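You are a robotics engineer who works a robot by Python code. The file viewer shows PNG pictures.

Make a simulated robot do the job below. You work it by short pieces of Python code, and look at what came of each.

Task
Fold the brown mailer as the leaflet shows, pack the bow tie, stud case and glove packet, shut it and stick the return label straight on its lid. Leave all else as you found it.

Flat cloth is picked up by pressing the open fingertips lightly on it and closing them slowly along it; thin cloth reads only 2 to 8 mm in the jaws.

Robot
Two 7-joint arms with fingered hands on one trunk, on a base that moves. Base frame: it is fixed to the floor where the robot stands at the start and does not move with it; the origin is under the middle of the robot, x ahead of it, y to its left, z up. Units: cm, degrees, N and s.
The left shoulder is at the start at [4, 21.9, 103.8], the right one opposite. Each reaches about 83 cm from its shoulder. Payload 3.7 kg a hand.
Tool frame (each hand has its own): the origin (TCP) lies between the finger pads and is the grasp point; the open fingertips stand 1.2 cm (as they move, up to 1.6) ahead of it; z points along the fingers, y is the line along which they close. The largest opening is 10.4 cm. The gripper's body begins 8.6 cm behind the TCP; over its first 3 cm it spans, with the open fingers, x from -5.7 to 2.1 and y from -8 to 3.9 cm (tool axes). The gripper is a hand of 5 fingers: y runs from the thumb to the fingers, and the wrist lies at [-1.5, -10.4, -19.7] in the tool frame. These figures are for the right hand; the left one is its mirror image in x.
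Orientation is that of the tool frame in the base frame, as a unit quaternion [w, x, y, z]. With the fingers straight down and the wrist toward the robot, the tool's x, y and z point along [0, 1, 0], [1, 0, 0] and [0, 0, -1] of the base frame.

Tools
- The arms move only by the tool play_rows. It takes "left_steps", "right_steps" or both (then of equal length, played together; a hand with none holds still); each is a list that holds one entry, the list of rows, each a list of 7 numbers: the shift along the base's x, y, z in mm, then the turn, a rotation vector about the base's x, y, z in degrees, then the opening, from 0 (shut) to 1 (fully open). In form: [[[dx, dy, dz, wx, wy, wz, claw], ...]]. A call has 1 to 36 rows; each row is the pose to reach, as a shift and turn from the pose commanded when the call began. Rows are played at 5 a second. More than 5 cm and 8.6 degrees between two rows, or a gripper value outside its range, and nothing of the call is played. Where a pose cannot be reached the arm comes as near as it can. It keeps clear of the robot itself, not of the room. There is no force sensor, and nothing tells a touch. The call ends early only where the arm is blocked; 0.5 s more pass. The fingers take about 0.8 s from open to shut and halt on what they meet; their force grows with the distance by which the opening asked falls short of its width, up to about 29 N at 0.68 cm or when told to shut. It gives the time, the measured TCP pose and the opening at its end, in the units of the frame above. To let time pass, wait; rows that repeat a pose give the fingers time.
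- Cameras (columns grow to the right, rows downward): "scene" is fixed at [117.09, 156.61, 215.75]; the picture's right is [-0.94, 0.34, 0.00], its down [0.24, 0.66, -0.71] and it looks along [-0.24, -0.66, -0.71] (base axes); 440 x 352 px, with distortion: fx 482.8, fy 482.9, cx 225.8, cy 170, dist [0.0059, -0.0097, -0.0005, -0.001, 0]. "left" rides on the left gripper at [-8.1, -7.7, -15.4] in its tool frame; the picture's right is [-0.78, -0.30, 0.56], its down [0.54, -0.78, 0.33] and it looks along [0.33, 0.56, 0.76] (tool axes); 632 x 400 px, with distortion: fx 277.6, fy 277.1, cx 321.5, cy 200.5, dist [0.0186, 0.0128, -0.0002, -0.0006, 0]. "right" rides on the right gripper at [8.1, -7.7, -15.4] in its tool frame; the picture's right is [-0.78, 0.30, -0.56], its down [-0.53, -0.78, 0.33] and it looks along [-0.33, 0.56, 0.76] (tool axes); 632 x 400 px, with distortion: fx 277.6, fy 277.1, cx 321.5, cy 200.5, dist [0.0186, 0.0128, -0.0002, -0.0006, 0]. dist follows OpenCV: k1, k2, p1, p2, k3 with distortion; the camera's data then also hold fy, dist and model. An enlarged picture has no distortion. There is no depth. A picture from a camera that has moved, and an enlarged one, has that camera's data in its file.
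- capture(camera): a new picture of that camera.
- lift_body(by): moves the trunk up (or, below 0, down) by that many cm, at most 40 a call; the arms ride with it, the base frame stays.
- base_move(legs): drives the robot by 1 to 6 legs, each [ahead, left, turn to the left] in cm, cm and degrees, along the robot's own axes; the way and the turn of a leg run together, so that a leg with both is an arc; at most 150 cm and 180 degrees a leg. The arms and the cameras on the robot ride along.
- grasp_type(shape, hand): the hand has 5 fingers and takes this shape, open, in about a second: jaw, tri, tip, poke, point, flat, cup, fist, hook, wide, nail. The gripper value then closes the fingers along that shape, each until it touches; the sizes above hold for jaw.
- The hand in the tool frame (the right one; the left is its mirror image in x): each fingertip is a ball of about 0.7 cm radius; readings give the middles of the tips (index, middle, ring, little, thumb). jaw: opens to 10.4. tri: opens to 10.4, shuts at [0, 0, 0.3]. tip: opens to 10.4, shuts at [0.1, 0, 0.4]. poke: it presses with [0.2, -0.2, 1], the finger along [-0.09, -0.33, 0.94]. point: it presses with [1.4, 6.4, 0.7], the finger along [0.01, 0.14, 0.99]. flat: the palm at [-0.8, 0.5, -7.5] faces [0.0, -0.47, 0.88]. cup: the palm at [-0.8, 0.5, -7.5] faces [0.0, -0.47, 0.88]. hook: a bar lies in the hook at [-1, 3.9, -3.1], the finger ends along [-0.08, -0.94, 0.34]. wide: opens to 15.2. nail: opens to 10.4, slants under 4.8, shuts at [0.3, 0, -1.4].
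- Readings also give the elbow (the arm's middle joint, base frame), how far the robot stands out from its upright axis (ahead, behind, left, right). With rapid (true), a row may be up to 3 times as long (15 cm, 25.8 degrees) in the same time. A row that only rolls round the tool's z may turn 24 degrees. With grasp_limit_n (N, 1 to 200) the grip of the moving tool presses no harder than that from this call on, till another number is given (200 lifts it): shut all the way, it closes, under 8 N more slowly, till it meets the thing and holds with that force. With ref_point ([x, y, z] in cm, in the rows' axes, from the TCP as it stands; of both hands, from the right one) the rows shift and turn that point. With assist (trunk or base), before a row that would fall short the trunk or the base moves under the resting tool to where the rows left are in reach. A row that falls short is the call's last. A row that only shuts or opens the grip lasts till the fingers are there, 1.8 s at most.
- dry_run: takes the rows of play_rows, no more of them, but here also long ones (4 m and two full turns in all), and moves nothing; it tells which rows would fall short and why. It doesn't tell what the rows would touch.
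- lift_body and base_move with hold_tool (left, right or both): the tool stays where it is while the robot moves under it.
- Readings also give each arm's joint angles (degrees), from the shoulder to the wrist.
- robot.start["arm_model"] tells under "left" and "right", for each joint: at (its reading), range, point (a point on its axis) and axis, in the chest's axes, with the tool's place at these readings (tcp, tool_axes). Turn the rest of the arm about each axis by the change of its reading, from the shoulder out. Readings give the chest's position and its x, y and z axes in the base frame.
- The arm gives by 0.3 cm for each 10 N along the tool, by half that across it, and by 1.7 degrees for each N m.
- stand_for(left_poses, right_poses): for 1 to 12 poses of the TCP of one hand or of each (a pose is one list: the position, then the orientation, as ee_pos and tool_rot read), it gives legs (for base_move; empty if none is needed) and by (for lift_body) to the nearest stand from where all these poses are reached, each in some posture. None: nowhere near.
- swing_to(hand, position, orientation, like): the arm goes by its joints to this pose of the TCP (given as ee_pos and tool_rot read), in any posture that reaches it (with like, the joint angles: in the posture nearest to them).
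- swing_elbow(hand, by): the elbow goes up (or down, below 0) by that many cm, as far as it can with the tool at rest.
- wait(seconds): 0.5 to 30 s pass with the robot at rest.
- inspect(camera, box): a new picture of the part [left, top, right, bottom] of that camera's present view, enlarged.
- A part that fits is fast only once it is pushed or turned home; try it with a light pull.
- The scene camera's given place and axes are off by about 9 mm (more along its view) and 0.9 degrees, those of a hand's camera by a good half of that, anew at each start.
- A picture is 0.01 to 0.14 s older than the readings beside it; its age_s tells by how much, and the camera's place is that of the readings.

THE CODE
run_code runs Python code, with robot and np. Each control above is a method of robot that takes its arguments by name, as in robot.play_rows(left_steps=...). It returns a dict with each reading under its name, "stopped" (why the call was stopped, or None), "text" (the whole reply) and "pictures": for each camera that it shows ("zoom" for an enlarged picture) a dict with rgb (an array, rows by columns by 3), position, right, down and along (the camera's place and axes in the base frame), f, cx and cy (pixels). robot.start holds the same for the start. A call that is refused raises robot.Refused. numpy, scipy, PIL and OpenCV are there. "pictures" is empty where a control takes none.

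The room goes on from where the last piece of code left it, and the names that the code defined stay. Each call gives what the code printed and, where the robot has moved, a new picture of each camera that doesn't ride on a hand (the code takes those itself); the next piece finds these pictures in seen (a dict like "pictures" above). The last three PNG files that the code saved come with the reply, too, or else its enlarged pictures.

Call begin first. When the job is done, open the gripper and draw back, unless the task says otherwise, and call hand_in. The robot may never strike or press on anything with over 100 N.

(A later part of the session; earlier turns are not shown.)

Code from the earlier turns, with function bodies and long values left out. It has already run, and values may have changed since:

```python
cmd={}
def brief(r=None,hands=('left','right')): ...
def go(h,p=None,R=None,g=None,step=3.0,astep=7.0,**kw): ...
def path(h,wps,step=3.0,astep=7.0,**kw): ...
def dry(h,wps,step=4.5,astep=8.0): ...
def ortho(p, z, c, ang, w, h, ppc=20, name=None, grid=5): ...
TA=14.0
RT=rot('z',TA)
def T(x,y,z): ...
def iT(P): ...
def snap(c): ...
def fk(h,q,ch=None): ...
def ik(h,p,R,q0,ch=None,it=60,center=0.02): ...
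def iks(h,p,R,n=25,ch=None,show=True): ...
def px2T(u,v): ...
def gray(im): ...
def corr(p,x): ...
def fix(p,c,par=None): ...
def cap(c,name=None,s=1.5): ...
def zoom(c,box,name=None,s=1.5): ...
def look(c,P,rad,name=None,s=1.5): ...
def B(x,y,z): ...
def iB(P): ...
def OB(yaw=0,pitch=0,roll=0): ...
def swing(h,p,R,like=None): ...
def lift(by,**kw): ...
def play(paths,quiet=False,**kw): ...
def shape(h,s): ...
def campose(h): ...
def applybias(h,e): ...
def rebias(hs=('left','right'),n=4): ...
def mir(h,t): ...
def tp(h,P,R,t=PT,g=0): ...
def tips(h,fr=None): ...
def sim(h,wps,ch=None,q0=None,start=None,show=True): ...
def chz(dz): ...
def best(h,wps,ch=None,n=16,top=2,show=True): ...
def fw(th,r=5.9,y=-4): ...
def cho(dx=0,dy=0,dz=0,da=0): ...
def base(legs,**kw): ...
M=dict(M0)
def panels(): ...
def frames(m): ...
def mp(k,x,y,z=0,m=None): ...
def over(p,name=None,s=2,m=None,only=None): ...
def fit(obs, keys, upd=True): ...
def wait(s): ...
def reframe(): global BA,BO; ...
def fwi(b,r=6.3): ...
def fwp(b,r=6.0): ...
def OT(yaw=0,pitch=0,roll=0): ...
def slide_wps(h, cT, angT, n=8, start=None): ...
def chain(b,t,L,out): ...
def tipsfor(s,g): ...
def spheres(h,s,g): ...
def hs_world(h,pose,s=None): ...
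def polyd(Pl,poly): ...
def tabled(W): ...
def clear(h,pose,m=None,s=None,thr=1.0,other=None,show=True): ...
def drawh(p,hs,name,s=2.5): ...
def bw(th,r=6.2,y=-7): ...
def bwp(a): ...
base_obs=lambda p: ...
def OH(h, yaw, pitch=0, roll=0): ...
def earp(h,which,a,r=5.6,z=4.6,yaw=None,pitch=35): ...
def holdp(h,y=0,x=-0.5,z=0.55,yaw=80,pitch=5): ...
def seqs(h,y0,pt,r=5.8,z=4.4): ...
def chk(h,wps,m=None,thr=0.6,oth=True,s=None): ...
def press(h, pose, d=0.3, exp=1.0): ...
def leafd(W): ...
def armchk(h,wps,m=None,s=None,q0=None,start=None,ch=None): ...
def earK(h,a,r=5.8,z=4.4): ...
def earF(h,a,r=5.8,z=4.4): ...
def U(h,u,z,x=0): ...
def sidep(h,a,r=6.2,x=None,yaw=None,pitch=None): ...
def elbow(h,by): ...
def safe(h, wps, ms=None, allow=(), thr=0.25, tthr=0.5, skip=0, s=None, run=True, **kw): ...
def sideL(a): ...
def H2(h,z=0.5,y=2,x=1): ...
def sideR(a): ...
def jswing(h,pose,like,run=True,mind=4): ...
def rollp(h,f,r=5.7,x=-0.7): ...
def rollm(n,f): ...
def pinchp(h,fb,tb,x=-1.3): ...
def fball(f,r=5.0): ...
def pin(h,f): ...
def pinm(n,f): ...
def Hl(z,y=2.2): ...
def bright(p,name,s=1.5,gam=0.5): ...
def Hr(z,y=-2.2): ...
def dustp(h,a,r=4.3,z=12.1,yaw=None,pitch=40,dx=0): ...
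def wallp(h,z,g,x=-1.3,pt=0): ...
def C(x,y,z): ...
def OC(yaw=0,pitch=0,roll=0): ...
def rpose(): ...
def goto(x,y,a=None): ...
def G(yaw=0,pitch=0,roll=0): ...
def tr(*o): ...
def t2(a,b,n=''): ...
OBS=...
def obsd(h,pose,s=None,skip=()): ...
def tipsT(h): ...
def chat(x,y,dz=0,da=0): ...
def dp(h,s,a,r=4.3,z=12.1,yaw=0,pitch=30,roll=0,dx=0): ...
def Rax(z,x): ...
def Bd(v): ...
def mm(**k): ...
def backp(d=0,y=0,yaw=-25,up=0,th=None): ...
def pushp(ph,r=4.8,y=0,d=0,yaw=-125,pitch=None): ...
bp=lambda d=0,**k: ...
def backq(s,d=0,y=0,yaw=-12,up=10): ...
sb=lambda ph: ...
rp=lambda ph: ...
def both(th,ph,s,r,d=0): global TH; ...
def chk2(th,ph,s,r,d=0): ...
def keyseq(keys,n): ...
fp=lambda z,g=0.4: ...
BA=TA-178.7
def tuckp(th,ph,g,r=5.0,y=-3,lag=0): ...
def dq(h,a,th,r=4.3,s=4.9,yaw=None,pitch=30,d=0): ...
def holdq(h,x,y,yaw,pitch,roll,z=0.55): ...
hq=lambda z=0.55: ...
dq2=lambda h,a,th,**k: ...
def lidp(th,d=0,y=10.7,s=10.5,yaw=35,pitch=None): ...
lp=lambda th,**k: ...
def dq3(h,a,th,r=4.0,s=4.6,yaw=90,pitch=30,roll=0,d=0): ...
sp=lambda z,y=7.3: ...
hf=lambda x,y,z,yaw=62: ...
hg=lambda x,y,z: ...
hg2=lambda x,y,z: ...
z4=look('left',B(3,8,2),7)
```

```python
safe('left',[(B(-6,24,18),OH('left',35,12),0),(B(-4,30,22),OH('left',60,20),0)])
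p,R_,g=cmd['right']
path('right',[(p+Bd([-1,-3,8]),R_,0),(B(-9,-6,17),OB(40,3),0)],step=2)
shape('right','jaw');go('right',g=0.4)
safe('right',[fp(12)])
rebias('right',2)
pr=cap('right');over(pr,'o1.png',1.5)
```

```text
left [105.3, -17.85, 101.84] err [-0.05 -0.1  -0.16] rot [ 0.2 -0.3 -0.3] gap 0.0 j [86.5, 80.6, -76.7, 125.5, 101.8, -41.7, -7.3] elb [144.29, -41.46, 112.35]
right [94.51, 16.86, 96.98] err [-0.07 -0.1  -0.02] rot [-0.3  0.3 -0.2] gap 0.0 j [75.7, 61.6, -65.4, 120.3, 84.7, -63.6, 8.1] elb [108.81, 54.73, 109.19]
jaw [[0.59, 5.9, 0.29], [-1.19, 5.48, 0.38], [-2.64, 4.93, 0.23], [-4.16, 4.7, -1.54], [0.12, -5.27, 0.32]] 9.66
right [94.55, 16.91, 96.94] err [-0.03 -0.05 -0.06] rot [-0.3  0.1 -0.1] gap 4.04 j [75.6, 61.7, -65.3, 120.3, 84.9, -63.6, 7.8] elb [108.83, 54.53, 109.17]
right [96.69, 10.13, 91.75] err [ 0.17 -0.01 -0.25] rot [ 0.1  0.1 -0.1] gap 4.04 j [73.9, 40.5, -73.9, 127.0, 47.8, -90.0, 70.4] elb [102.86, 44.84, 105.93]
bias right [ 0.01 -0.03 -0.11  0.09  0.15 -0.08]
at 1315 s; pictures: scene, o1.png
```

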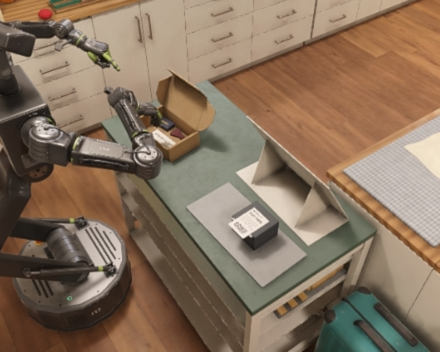

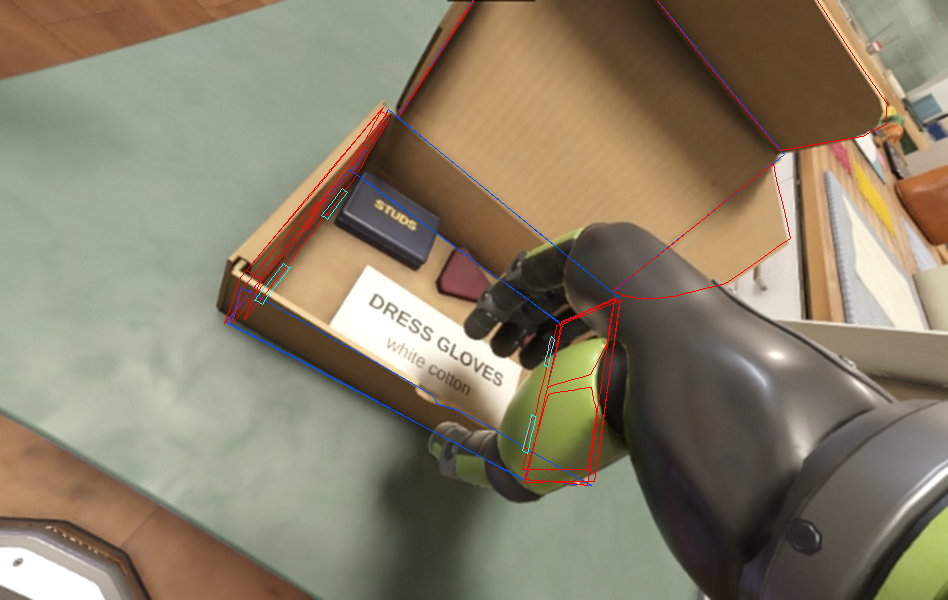

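```python
M.update(x=0.3,y=0.3,yaw=-1)
fit([(pr,1.5,233,273,'F',-14.7,11.55),(pr,1.5,218,306,'base',-7.65,11.95),(pr,1.5,228,260,'sL',-7.65,18.95),(pr,1.5,383,102,'sL',7.65,18.95),(pr,1.5,781,150,'tuck',29.3,-10.35),(pr,1.5,793,238,'dR',26.5,-17),(pr,1.5,427,402,'F',-13.7,0)],['x','y','yaw']);reframe()
safe('right',[fp(4.6)],step=2)
go('right',g=0,grasp_limit_n=15)
w=slide_wps('right',(19.5,-6),-186,n=8)
sim('right',w[-1:]);dry('right',w)
path('right',w,step=1,astep=2.7)
BO=T(19.5,-6,80);BA=TA-186
go('right',g=0.4,grasp_limit_n=200)
p,R_,g=cmd['right']
path('right',[(p+np.array([0,0,7]),R_,0.4),(B(-7,-13,19),OB(40,10),0.6)],step=2)
rebias('right',2)
pr=cap('right','r.png');over(pr,'o1.png',1.5)
zs=look('scene',B(0,0,10),22);over(zs,'o3.png',1.5)
```

```text
{'x': 0.08, 'y': 0.49, 'yaw': -1.67} res [-2. -2. -2.  4.  3.  2.  0. -2. -2.  2. -2.  3.  1. -5.]
B at T [19.09 -2.47 80.  ] ang -170.53234095078147
right [96.48, 9.53, 84.63] err [-0.24  0.1   0.03] rot [-0.  -0.   0.1] gap 4.04 j [65.2, 39.2, -79.9, 123.6, 35.3, -84.4, 73.4] elb [103.93, 44.63, 102.54]
right [96.49, 9.52, 84.64] err [-0.23  0.09  0.04] rot [0.1 0.1 0.4] gap 0.05 j [65.3, 39.2, -80.0, 123.7, 35.4, -84.3, 73.3] elb [103.93, 44.63, 102.54]
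[ 72.  23. -88. 116.  36. -98.  96.] e 0.0 m 17 elb [ 38.  22. 103.] wr [ 38.  -7. 104.]
every row is in reach
right fingertips at the last pose, as now bent (base frame): [[97.6, 3.3, 84.3], [97.4, 5.0, 84.4], [97.2, 6.7, 84.7], [97.1, 8.2, 85.9], [98.9, 4.1, 84.4]]
right [98.32, 4.02, 84.73] err [0.03 0.02 0.13] rot [-0.1  0.2 -0.1] gap 0.0 j [65.5, 22.4, -80.9, 117.0, 31.5, -102.3, 90.8] elb [102.3, 35.46, 100.56]
right [98.22, 3.88, 84.52] err [-0.07 -0.12 -0.08] rot [-0.1  0.1  0. ] gap 4.19 j [65.4, 22.5, -80.9, 116.9, 31.5, -102.2, 90.7] elb [102.4, 35.69, 100.42]
right [95.44, 17.71, 99.15] err [-0.05 -0.03  0.15] rot [-0.2 -0.1 -0.1] gap 6.11 j [77.1, 67.6, -65.9, 132.2, 69.2, -62.0, 35.0] elb [111.06, 56.83, 110.55]
bias right [ 0.03  0.03  0.05 -0.28 -0.05 -0.09]
at 1327 s; pictures: scene, r.png, o1.png, o3.png
```

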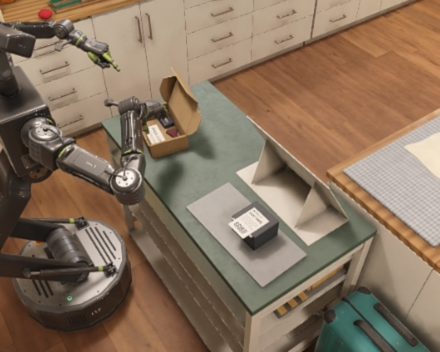

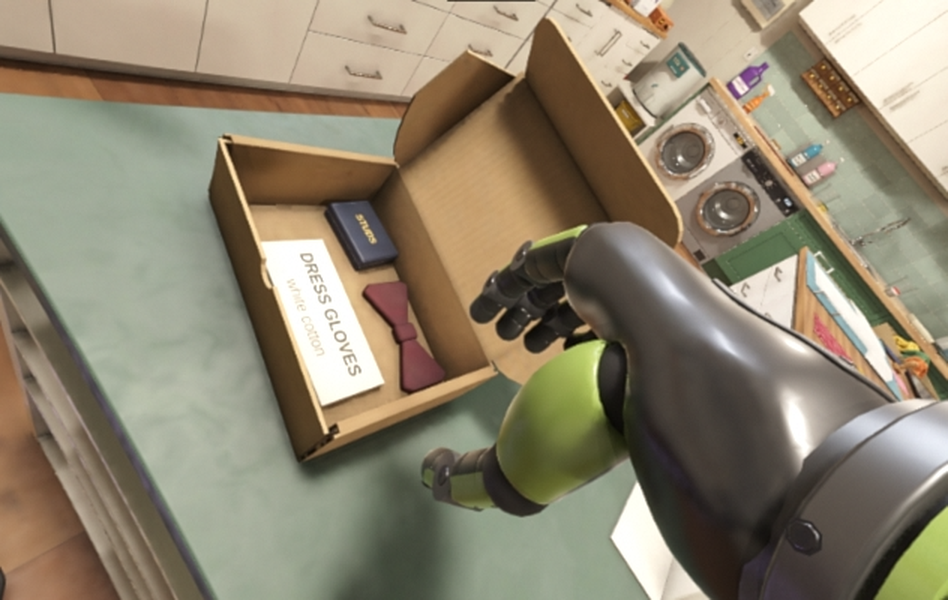

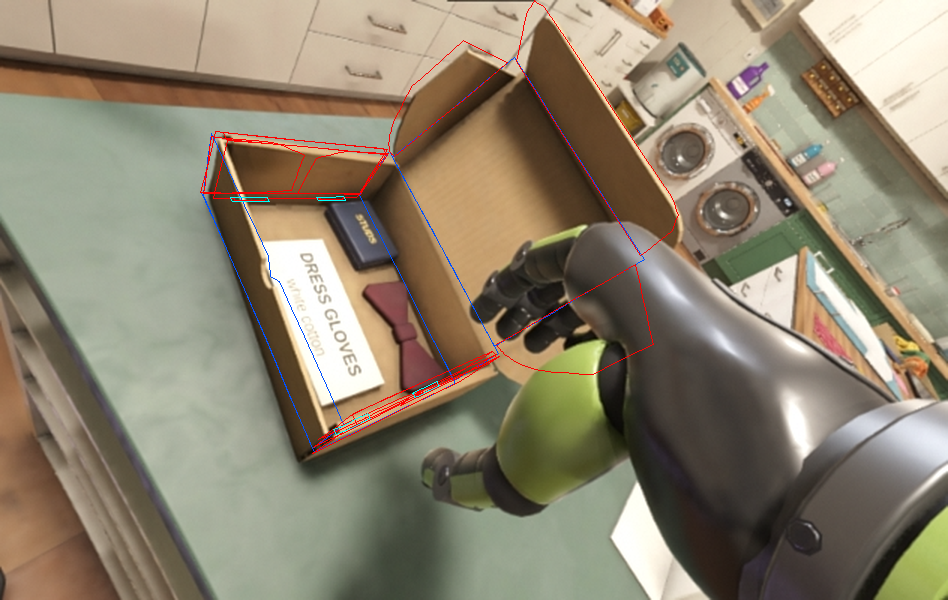

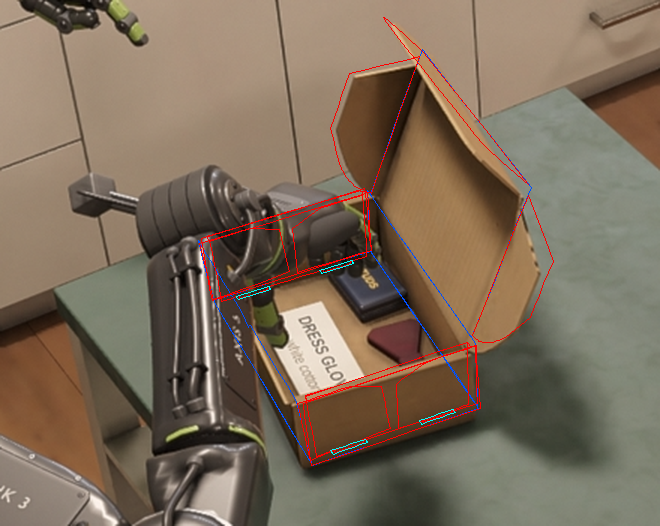

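```python
M.update(x=0.1,y=-0.5,yaw=-3)
fit([(pr,1.5,222,141,'F',-14.7,11.55),(pr,1.5,209,192,'base',-7.65,11.95),(pr,1.5,394,160,'sL',7.65,18.95),(pr,1.5,302,461,'base',-7.65,-11.95),(pr,1.5,326,436,'F',-14.7,-11.55),(pr,1.5,495,375,'sR',7.65,-18.95),(pr,1.5,524,76,'tuck',29.3,10.35),(pr,1.5,471,49,'dL',26.5,17),(pr,1.5,547,19,'tuck',35.3,9.8),(zs,1.5,304,470,'base',-7.65,-11.95),(zs,1.5,475,415,'base',7.65,-11.95),(zs,1.5,521,196,'tuck',29.3,-10.35),(zs,1.5,354,76,'dL',26.5,17),(zs,1.5,388,22,'tuck',35.3,9.8)],['x','y','yaw','F','lid','tuck','dL']);reframe()
over(pr,'o1.png',1.5)
a=ortho(pr,81.2,B(0,0,0)[:2],BA,26,18,30,'a.png',grid=2)
print(iB(pr['position']))
```

```text
{'x': -0.22, 'y': -0.69, 'yaw': -3.82, 'F': 85.02, 'lid': -20.89, 'tuck': 59.16, 'dL': 88.9} res [-3. -5.  0.  2.  3. -1. -1.  2.  2. -2.  4. -3.  3. -2. -1. -0. -2. -5. -3.  2.  0.  6.  2.  3.  1.  1.  3.  3.]
B at T [19.79 -5.33 80.  ] ang -189.81911804280108
[-19.13 -14.46  33.24]
at 1327 s; pictures: o1.png, a.png
```

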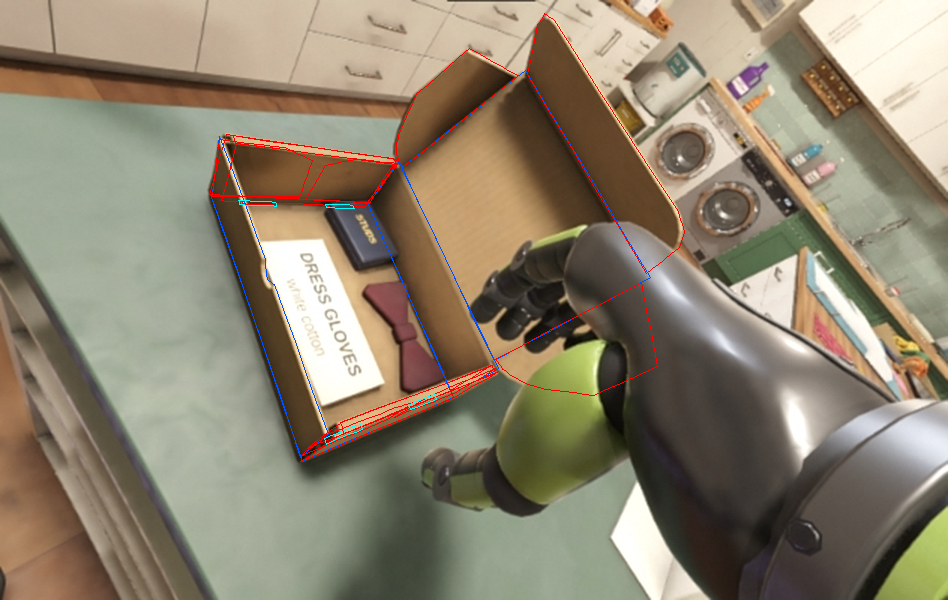

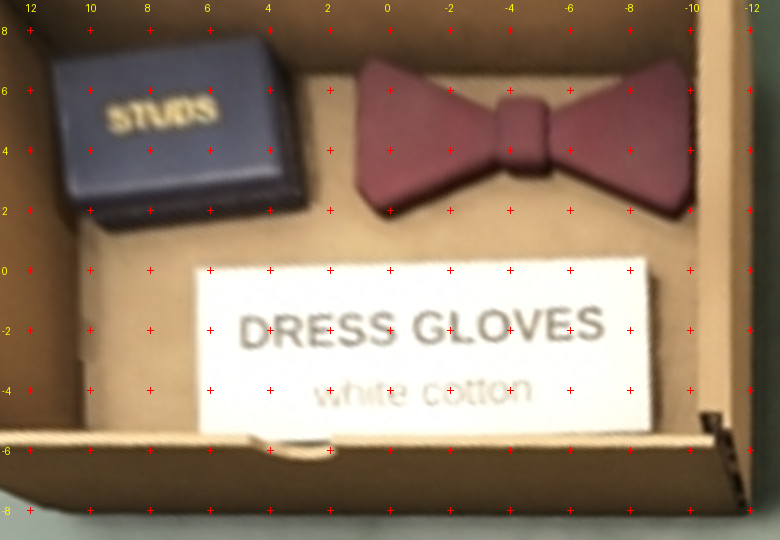

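```python
safe('right',[(B(-6,-20,22),OB(60,15),0.6)])
shape('right','point');go('right',g=0)
p,R_,g=cmd['left'];go('left',p+RT@np.array([0,-4,3]))
goto(71,3,181)
rebias(n=2)
print(brief())
hq=lambda z=0.55:holdq('left',-2.2,-9.75,75,11,10,z)
w=[(hq(16)[0]+Bd([-7,4,0]),hq()[1],0),(hq(10)[0]+Bd([-2,0.5,0]),hq()[1],0),hq(3)]
sim('left',w)
safe('left',w)
rebias('left',2)
print(iB(T(*tipsT('left')[0])))
pr=cap('right');over(pr,'o1.png',1.5)
zs=look('scene',B(0,0,10),22);over(zs,'o3.png',1.5)
```

```text
right [94.81, 25.07, 102.03] err [-0.21  0.07  0.03] rot [-0.  -0.2  0.1] gap 6.11 j [73.9, 83.6, -60.7, 122.9, 105.6, -51.0, -12.0] elb [118.03, 61.66, 112.17]
point [[1.4, 6.32, -0.09], [-1.0, -0.8, -5.17], [-2.47, -0.97, -6.02], [-3.68, -1.03, -6.18], [1.74, 3.36, -2.84]] 0.0
right [94.81, 25.03, 102.02] err [-0.21  0.03  0.02] rot [ 0.1 -0.3 -0. ] gap 9.61 j [74.0, 83.5, -60.7, 123.0, 105.3, -51.1, -11.7] elb [118.1, 61.32, 112.0]
left [106.38, -21.55, 105.14] err [0.06 0.08 0.14] rot [ 0.2 -0.2 -0.2] gap 0.0 j [88.3, 84.1, -72.7, 120.3, 112.7, -48.3, -17.0] elb [146.21, -41.15, 113.11]
None [138.61, 24.71, -165.2] T: [ 71.06   2.89 112.61] [46.8, 36.7, 59.8, 60.2]
(array([71.06,  2.89]), np.float64(-179.10216811558408))
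bias left [ 0.03 -0.24 -0.13  0.06  0.02  0.07]
bias right [ 0.11 -0.05  0.2   0.14  0.09 -0.02]
left [103.48, -9.41, 104.91] err [-0.04 -0.09 -0.04] rot [0.1 0.  0.1] gap 0.0 j [88.0, 84.0, -72.7, 120.2, 112.7, -48.2, -17.2] elb [143.23, -28.74, 113.15]
right [92.21, 37.52, 102.07] err [ 0.04 -0.03  0.05] rot [-0.  0. -0.] gap 9.61 j [73.8, 83.5, -60.7, 123.2, 105.1, -50.9, -11.7] elb [115.49, 74.18, 111.95]
None
[ 69.  56. -67. 115. 103. -53. -40.] e 0.0 m 29 elb [ 50. -45. 107.] wr [ 32. -22. 111.]
[ 61.  43. -65. 103.  95. -52. -43.] e 0.0 m 41 elb [ 46. -40. 102.] wr [ 27. -18. 105.]
[ 53.  38. -64.  94.  92. -50. -52.] e 0.0 m 50 elb [ 46. -37.  98.] wr [ 25. -17.  98.]
left [92.49, 8.39, 81.73] err [-0.    0.2  -0.04] rot [-0.1 -0.1  0. ] gap 9.61 j [67.7, 40.8, -84.5, 94.4, 103.3, -37.6, -53.2] elb [122.55, -21.93, 103.28]
bias left [-0.09  0.18 -0.05 -0.15 -0.    0.03]
[-2.14 -9.8   2.92]
at 1343 s; pictures: scene, o1.png, o3.png
```

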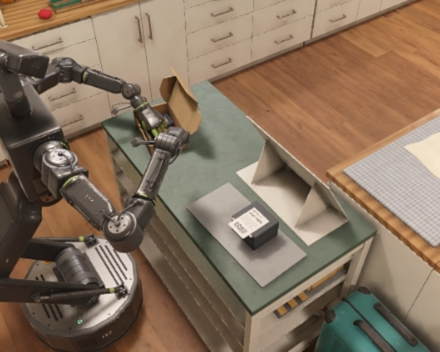

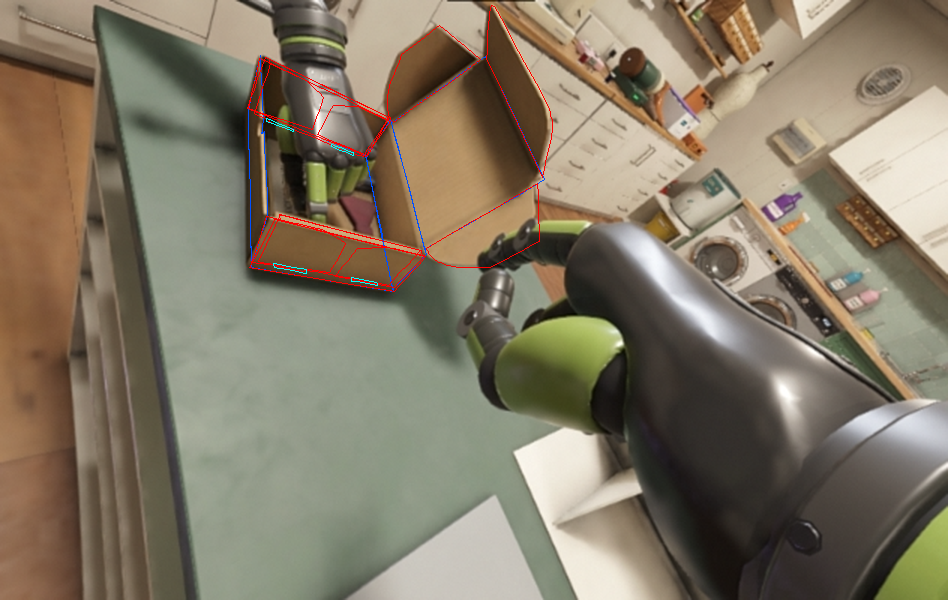

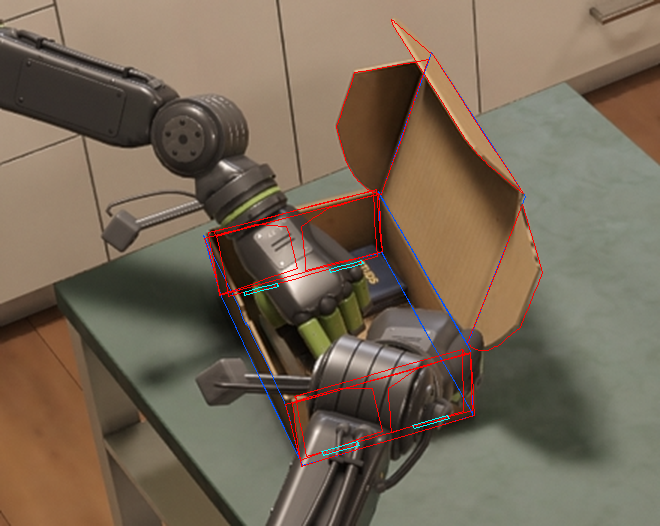

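```python
press('left',hq())
OBS.pop('stud',None);OBS.pop('gloves',None)
p0=dq3('right',0,-21,s=4.8,yaw=88,pitch=36,roll=10,d=1.2)
w=[(p0[0]+Bd([-3,-9,5]),OH('right',75,30),0),(p0[0]+Bd([0.5,-5,1.5]),p0[1],0),p0]
for p in w: print(obsd('right',p),iT(p[0]))
sim('right',w);armchk('right',w)
print(clear('right',p0,thr=1.5))
```

```text
press left e0 0.01 now 0.35 [-2.41 -9.8   0.96]
{'disp': (13.6, 'wrist'), 'label': (14.2, 'wrist'), 'leaf': (12.2, 'lit0'), 'mat': (13.5, 'thumb2')} [15.8  24.68 92.03]
{'disp': (9.1, 'wrist'), 'label': (10.2, 'wrist'), 'leaf': (9.7, 'lit0'), 'mat': (9.7, 'mid2')} [11.67 21.33 88.53]
{'disp': (12.1, 'wrist'), 'label': (13.6, 'wrist'), 'leaf': (10.4, 'wrist'), 'mat': (8.2, 'mid2')} [11.31 16.32 87.03]
[ 47.  53. -39.  82. 119. -57. -61.] e 0.0 m 45 elb [ 51.  49. 100.] wr [ 22.  42. 104.]
[ 57.  29. -32.  41. 114. -85. -76.] e 0.0 m 30 elb [42. 39. 99.] wr [13. 42. 98.]
[ 54.  23. -27.  45. 107. -81. -74.] e 0.0 m 34 elb [42. 36. 97.] wr [12. 37. 97.]
leaflet (9.7, 'lit0', 8) arm-box (18.3, 'dR', 10)
    [(0.5, 'dR', 'idx1'), (1.3, 'dR', 'idxTIP')]
[(0.5, 'dR', 'idx1'), (1.3, 'dR', 'idxTIP')]
at 1345 s; pictures: scene
```

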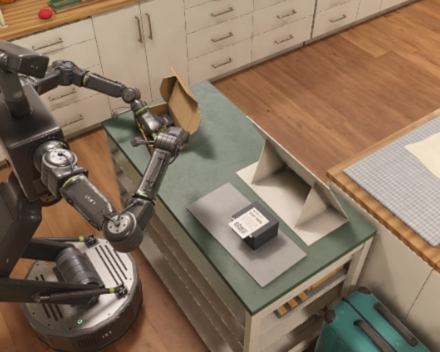

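```python
p,R_,g=cmd['left'];go('left',p+np.array([0,0,-0.25]))
safe('right',w)
rebias('right',2)
ks=[(0,-21,92,36,10),(14,-11,90,36,6),(32,-7,87,34,2),(52,-8,83,32,0),(73,-12,78,30,0),(95,-18,71,30,0)]
w=[dq3('right',a,th,s=4.8,yaw=yw,pitch=pt,roll=rl) for a,th,yw,pt,rl in keyseq(ks,24)]
dry('right',w[::4])
play({'right':w})
M.update(dR=92,lid=-15)
pr=cap('right');over(pr,'o1.png',1.5)
zs=look('scene',B(4,0,12),24);over(zs,'o3.png',1.5)
```

```text
left [92.56, 8.13, 79.63] err [ 0.07 -0.06  0.57] rot [ 0.4  0.  -0.1] gap 0.01 j [64.3, 40.2, -83.5, 91.9, 104.2, -36.8, -57.4] elb [122.72, -21.34, 101.76]
right [77.19, 23.66, 86.68] err [ 0.16  0.09 -0.35] rot [-0.1  0.2 -0.1] gap 9.61 j [61.2, 31.7, -57.0, 45.7, 135.1, -71.1, -79.9] elb [101.34, 53.39, 100.1]
bias right [ 0.05  0.02 -0.27 -0.13  0.15 -0.14]
every row is in reach
right fingertips at the last pose, as now bent (base frame): [[84.2, 16.4, 93.2], [83.4, 25.6, 94.6], [82.0, 26.4, 94.9], [80.9, 26.8, 95.3], [85.3, 20.4, 93.9]]
right [84.22, 21.15, 90.28] err [0.   0.07 0.3 ] rot [-0.5 -0.4  0.1] gap 0.0 j [63.5, 53.0, -73.0, 98.4, 111.5, -26.4, -40.9] elb [104.89, 63.79, 103.88]
at 1354 s; pictures: scene, o1.png, o3.png
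```

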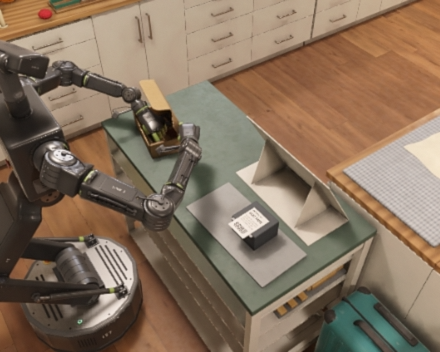

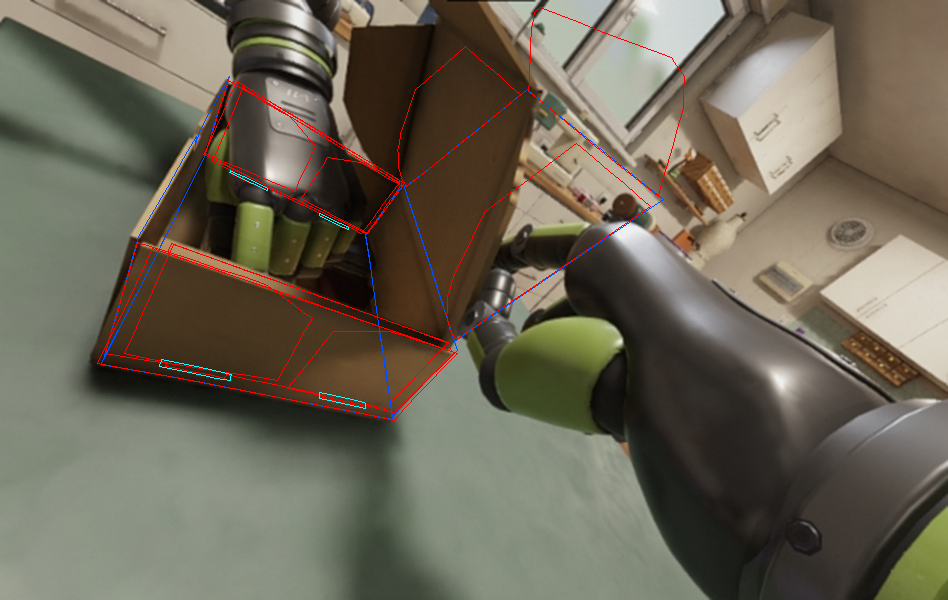

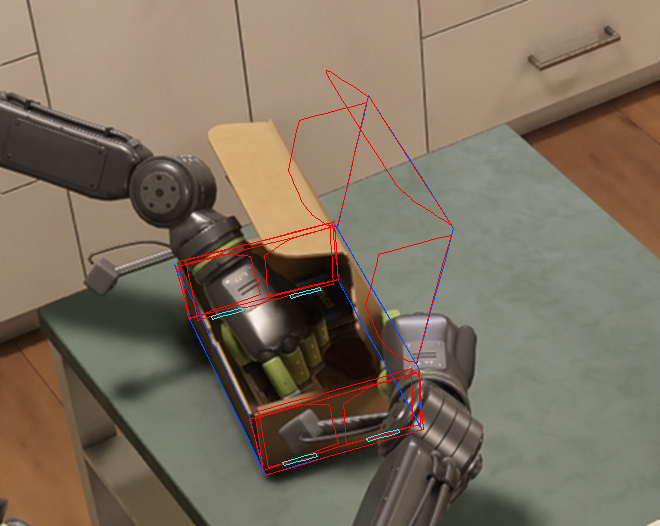

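```python
p,R_,g=cmd['right']
path('right',[(p+Bd([2.5,-2,0]),R_,0),(p+Bd([4.5,-5,0]),R_,0),(p+Bd([5,-11,2]),R_,0)],step=1.0)
M.update(dR=5,lid=0)
pr=cap('right');over(pr,'o1.png',1.5)
zs=look('scene',B(4,0,12),24);over(zs,'o3.png',1.5)
```

```text
right [78.62, 31.68, 92.22] err [ 0.19 -0.01  0.24] rot [-0.3 -0.2  0.1] gap 0.0 j [58.0, 58.0, -58.8, 84.0, 128.6, -45.4, -62.7] elb [106.75, 66.0, 103.97]
at 1359 s; pictures: scene, o1.png, o3.png
```

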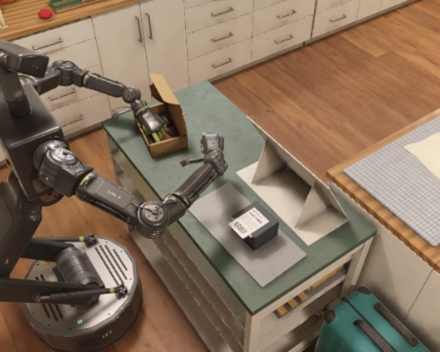

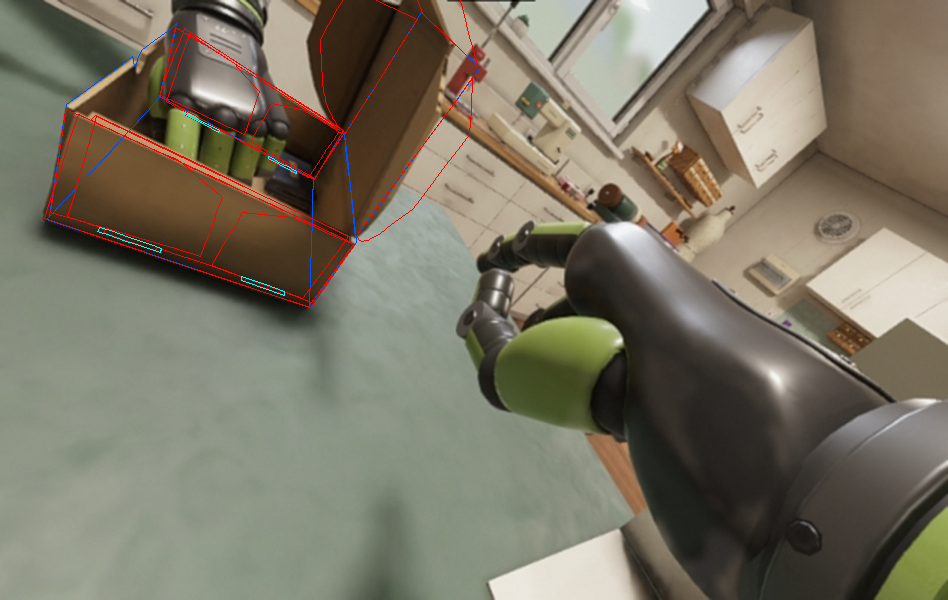

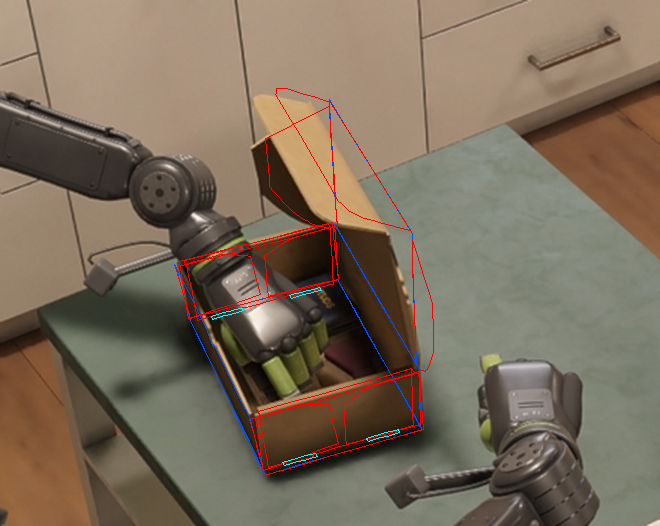

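```python
M.update(lid=10,dR=10)
fit([(zs,1.5,386,232,'tuck',29.3,-10.35),(zs,1.5,306,102,'tuck',29.3,10.35),(zs,1.5,251,147,'dL',26.5,17),(zs,1.5,256,98,'tuck',35.3,9.8),(pr,1.5,449,42,'tuck',29.3,-10.35),(pr,1.5,444,66,'dR',26.5,-17),(pr,1.5,307,41,'dL',21.1,17),(pr,1.5,44,220,'base',-7.65,-11.95),(pr,1.5,310,308,'base',7.65,-11.95),(zs,1.5,264,470,'base',-7.65,-11.95),(zs,1.5,421,428,'base',7.65,-11.95)],['x','y','yaw','lid','tuck','dL','dR']);reframe()
def lr(th,d=0,y=-10.6,s=10.5,yaw=42,pitch=None):
    m=mm(lid=th);P=mp('lid',14.6+s,y,0.9+d,m);return tp('right',P,OH('right',yaw,np.interp(th,[-55,18],[25,38]) if pitch is None else pitch))
th0=M['lid']
a=lr(th0,d=4.5,y=-23,pitch=32);b=lr(th0,d=3.5,y=-12,pitch=36);c=lr(th0,d=1.0)
w=[(a[0]+np.array([0,0,1.5]),a[1],0),b,c]
sim('right',w)
safe('right',w)
w=[lr(th) for th in np.linspace(th0,-60,19)]
print(clear('right',w[-1],mm(lid=-60),thr=1.2,other=(tuple(cmd['left']),),show=False)[:5],obsd('right',w[-1]))
dry('right',w[::3])
play({'right':w})
play({'right':[lr(th) for th in np.linspace(-58,-16,10)]})
M.update(lid=-34)
safe('right',[lr(-16,d=2,pitch=32),lr(-16,d=2.5,y=-23,pitch=30)],allow=('idx',),skip=1)
pr=cap('right');over(pr,'o1.png',1.5)
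zs=look('scene',B(4,0,12),24);over(zs,'o3.png',1.5)
```

```text
{'x': -0.29, 'y': 0.7, 'yaw': 0.65, 'lid': 5.54, 'tuck': 61.13, 'dL': 95.72, 'dR': 20.85} res [  3.  -2.   3.   0.  -0.   2.  -5.  -2.   7.   4. -23.  31.   0.  -3.   1.  -7.  -1.  -6.  -3.   2.  -2.  -3.]
B at T [19.96 -6.07 80.  ] ang -189.1643345382419
[ 41.  77. -51. 135.  32. -30.  48.] e 0.0 m 9 elb [ 60.  56. 107.] wr [ 41.  33. 107.]
[ 40.  50. -54. 130.  15. -47.  49.] e 0.0 m 14 elb [51. 48. 97.] wr [ 39.  22. 104.]
[ 44.  46. -55. 124.  18. -46.  47.] e 0.0 m 20 elb [49. 46. 97.] wr [ 36.  21. 104.]
right [87.51, 18.42, 94.11] err [ 0.19 -0.32  0.2 ] rot [ 0.1 -0.3  0.1] gap 0.0 j [52.8, 49.4, -64.2, 124.7, 15.7, -44.8, 55.5] elb [105.73, 62.54, 99.91]
[(-0.2, 'dR', 'mid1'), (-0.1, 'dR', 'ring1'), (0.0, 'dR', 'idxTIP'), (0.0, 'lid', 'idxTIP'), (0.5, 'dR', 'idx2')] {'disp': (28.8, 'wrist'), 'label': (30.0, 'wrist'), 'leaf': (15.2, 'lit0'), 'mat': (11.6, 'idxTIP')}
every row is in reach
right fingertips at the last pose, as now bent (base frame): [[73.4, 13.0, 93.3], [77.6, 21.0, 95.5], [76.9, 22.5, 95.9], [76.1, 23.4, 96.3], [76.5, 15.8, 94.4]]
right [76.34, 18.19, 90.68] err [-0.01 -0.03  0.31] rot [-0.4 -0.   0. ] gap 0.0 j [68.5, 42.0, -74.8, 95.3, 44.1, -34.7, 34.9] elb [101.23, 58.2, 104.04]
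right [82.47, 18.25, 94.59] err [-0.1  -0.25  0.39] rot [-0.  -0.1 -0.1] gap 9.59 j [61.2, 47.4, -67.2, 114.0, 28.5, -41.4, 47.9] elb [103.61, 61.38, 102.05]
right [83.84, 31.08, 95.43] err [-0.13 -0.05  0.3 ] rot [-0.1 -0.3 -0.3] gap 9.59 j [62.2, 72.1, -69.1, 121.1, 46.9, -27.3, 36.6] elb [111.27, 71.01, 107.93]
at 1370 s; pictures: scene, o1.png, o3.png
```

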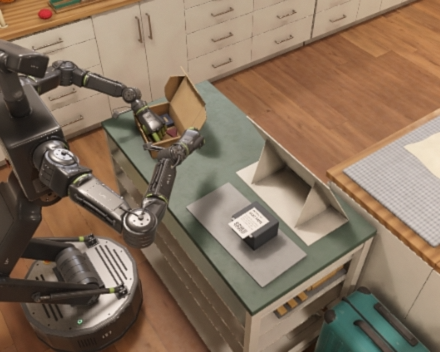

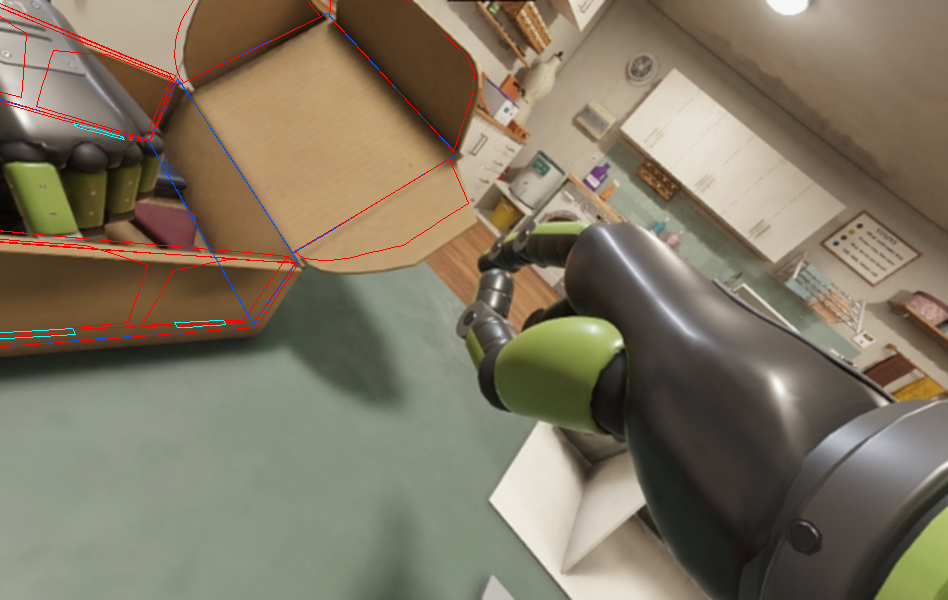

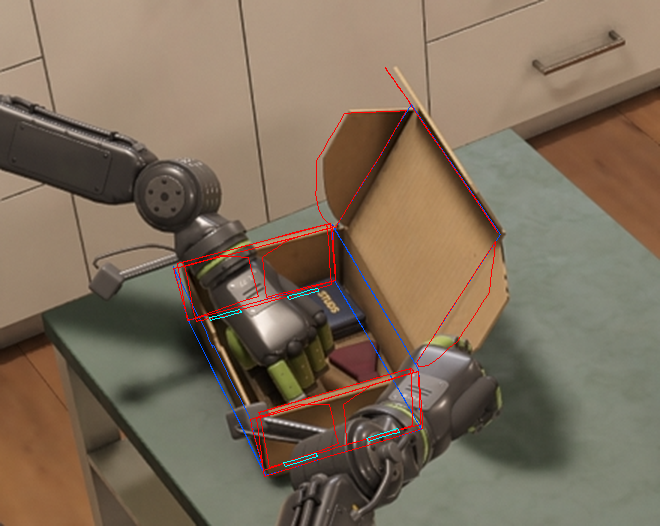

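```python
M.update(x=0.1,y=-0.3,yaw=0.1,dR=5,dL=92)
fit([(pr,1.5,254,336,'base',7.65,-11.95),(pr,1.5,304,265,'sR',7.65,-18.95),(pr,1.5,457,156,'tuck',29.3,-10.35),(pr,1.5,475,222,'dR',26.5,-17),(pr,1.5,408,267,'dR',21.1,-17),(pr,1.5,333,22,'tuck',29.3,10.35),(pr,1.5,181,82,'K',14.6,11.55),(zs,1.5,266,474,'base',-7.65,-11.95),(zs,1.5,423,432,'base',7.65,-11.95),(zs,1.5,503,233,'tuck',29.3,-10.35),(zs,1.5,509,297,'dR',26.5,-17),(zs,1.5,351,110,'dL',26.5,17),(zs,1.5,323,158,'dL',21.1,17),(zs,1.5,396,68,'tuck',35.3,9.8),(zs,1.5,175,267,'F',-14.7,11.55)],['x','y','yaw','lid','tuck','dL','dR']);reframe()
over(pr,'o1.png',1.5)
# quasi-static model: finger ball at a given place, frictionless; springs with yield
def statics(r,s,k_ratio=1.56,th0=-30,Y=32):
    for a in (10,20,32,45,60):
        mf=min(a,Y);print('   a',a,'lid',round(th0-5+mf*s/r*np.cos(np.radians(a))/k_ratio+ (5*s/r/k_ratio)),end='')
    print()
statics(4,4.8);statics(4.7,4.8)
```

```text
{'x': 0.13, 'y': -0.13, 'yaw': -0.56, 'lid': -35.41, 'tuck': 58.57, 'dL': 92.83, 'dR': 6.93} res [ 4. -6. -4. -0. -1.  1.  0.  1.  5. -4.  1.  1.  1. -1. -1.  3.  1. -1. -0.  2. -1.  5. -1.  2. -2.  0. -1. -1.  1. -1.]
B at T [19.85 -5.92 80.  ] ang -189.72867329375865
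   a 10 lid -24   a 20 lid -17   a 32 lid -10   a 45 lid -14   a 60 lid -19
   a 10 lid -25   a 20 lid -19   a 32 lid -14   a 45 lid -17   a 60 lid -21
at 1370 s; pictures: o1.png
```

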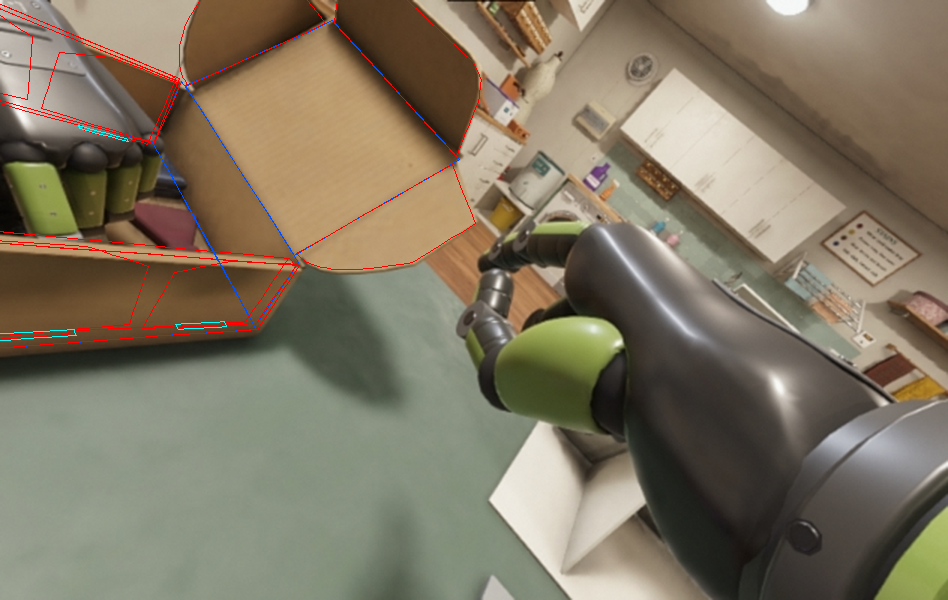

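```python
dr=lambda a,th,yw,pt,rl,r=4.4,s=4.2,d=0:dq3('right',a,th,r=r,s=s,yaw=yw,pitch=pt,roll=rl,d=d)
p0=dr(7,-35,90,42,20,d=1.2)
print(clear('right',dr(7,-35,90,42,20),thr=1.0))
w=[(p0[0]+Bd([-3,-11,6]),OH('right',72,33),0),(p0[0]+Bd([0.5,-5,1.5]),p0[1],0),p0]
for p in w: print(obsd('right',p))
sim('right',w)
safe('right',w)
rebias('right',2)
ks=[(7,-35,90,42,20),(16,-20,90,42,12),(30,-8,88,42,4),(42,-4,85,40,2)]
play({'right':[dr(*k) for k in keyseq(ks,14)]})
M.update(dR=42,lid=-5)
pr=cap('right');over(pr,'o1.png',1.5)
zs=look('scene',B(4,0,12),24);over(zs,'o3.png',1.5)
```

```text
[(-0.4, 'dR', 'idx1'), (0.0, 'dR', 'idxTIP')]
[(-0.4, 'dR', 'idx1'), (0.0, 'dR', 'idxTIP')]
{'disp': (11.5, 'wrist'), 'label': (11.9, 'wrist'), 'leaf': (14.0, 'lit0'), 'mat': (12.6, 'thumb1')}
{'disp': (5.8, 'wrist'), 'label': (7.4, 'wrist'), 'leaf': (10.9, 'lit0'), 'mat': (7.1, 'ring2')}
{'disp': (9.8, 'wrist'), 'label': (11.7, 'wrist'), 'leaf': (12.0, 'wrist'), 'mat': (5.6, 'ring2')}
[ 45.  59. -45.  86. 129. -49. -67.] e 0.0 m 35 elb [ 53.  51. 101.] wr [ 25.  44. 102.]
[ 60.  23. -28.  23. 115. -93. -79.] e 0.0 m 21 elb [ 40.  36. 100.] wr [12. 42. 93.]
[ 57.  18. -21.  28. 107. -88. -77.] e 0.0 m 26 elb [40. 33. 97.] wr [12. 37. 92.]
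right [77.79, 23.2, 85.39] err [-0.11 -0.01  0.11] rot [-0.  -0.5  0.4] gap 9.59 j [62.4, 24.3, -57.6, 28.1, 142.2, -81.5, -81.1] elb [100.0, 49.24, 99.75]
bias right [-0.03  0.02  0.31 -0.03 -0.46  0.41]
right [82.45, 23.04, 87.51] err [-0.12 -0.   -0.06] rot [-0.   0.1 -0.8] gap 0.0 j [47.3, 43.4, -50.3, 76.8, 133.2, -52.3, -78.1] elb [105.83, 59.96, 97.17]
at 1378 s; pictures: scene, o1.png, o3.png
```

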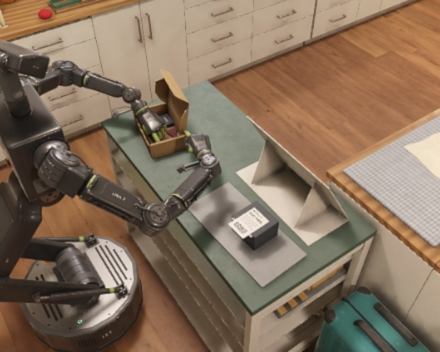

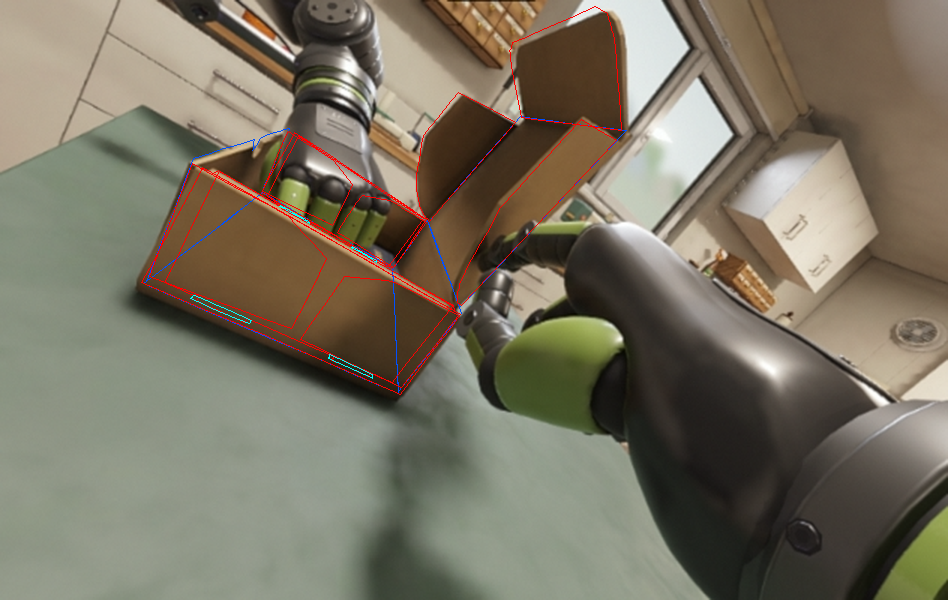

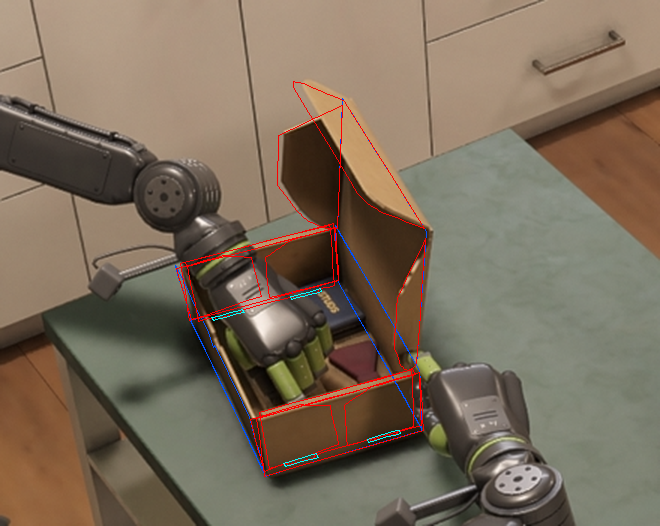

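```python
ks=[(42,-4,85,40,2,4.4,4.2),(58,-7,82,36,0,4.3,4.4),(76,-12,77,32,0,4.1,4.7),(95,-18,71,30,0,4.0,4.8)]
play({'right':[dr(*k) for k in keyseq(ks,13)[1:]]})
M.update(dR=93,lid=-16)
pr=cap('right');over(pr,'o1.png',1.5)
zs=look('scene',B(4,0,12),24);over(zs,'o3.png',1.5)
```

```text
right [84.31, 20.62, 89.89] err [-0.09  0.1  -0.09] rot [-0.1  0.2 -0.1] gap 0.0 j [58.8, 51.5, -67.1, 98.8, 105.1, -28.5, -37.8] elb [104.64, 63.59, 102.16]
at 1381 s; pictures: scene, o1.png, o3.png
```

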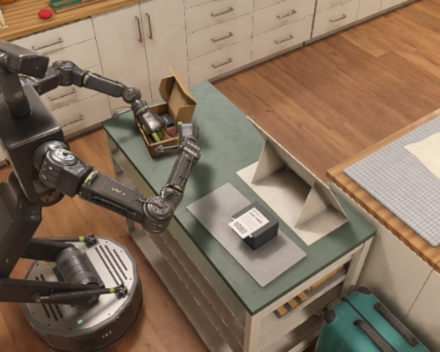

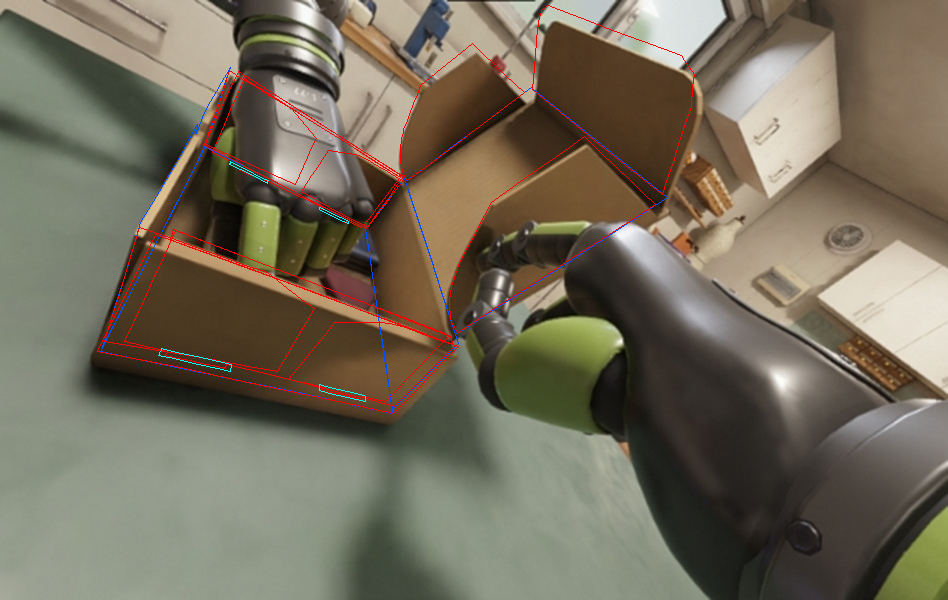

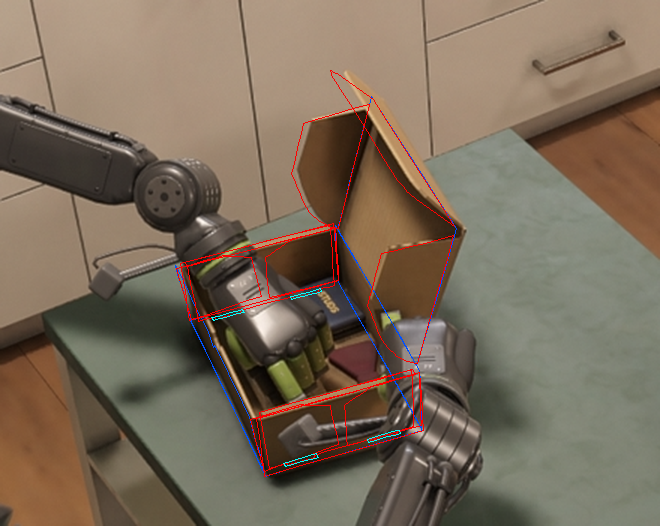

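```python
ks=[(95,-18,71,30,0,4.0,4.8),(110,-23,66,30,0,4.0,4.8),(126,-28,60,30,0,4.0,4.8)]
w=[dr(*k) for k in keyseq(ks,8)]
print([c for c in clear('left',cmd['left'],mm(lid=-25,dR=130),thr=2,show=False) if c[1] in('dR','lid','tuck')][:3])
play({'right':w[1:]+[w[-1]]+w[::-1][1:]+[dr(83,-22,72,30,0,4,4.8),dr(83,-22,72,30,0,4,4.8,d=1.5),dr(83,-22,72,30,0,4,4.8,d=3)]})
M.update(dR=90,lid=-26)
pr=cap('right');over(pr,'o1.png',1.5)
zs=look('scene',B(4,0,12),24);over(zs,'o3.png',1.5)
```

```text
[]
right [83.08, 24.15, 89.75] err [-0.   -0.1  -0.15] rot [-0.1  0.  -0.4] gap 9.61 j [59.5, 55.4, -68.0, 95.9, 118.5, -30.8, -50.9] elb [106.06, 64.74, 103.27]
at 1385 s; pictures: scene, o1.png, o3.png
```

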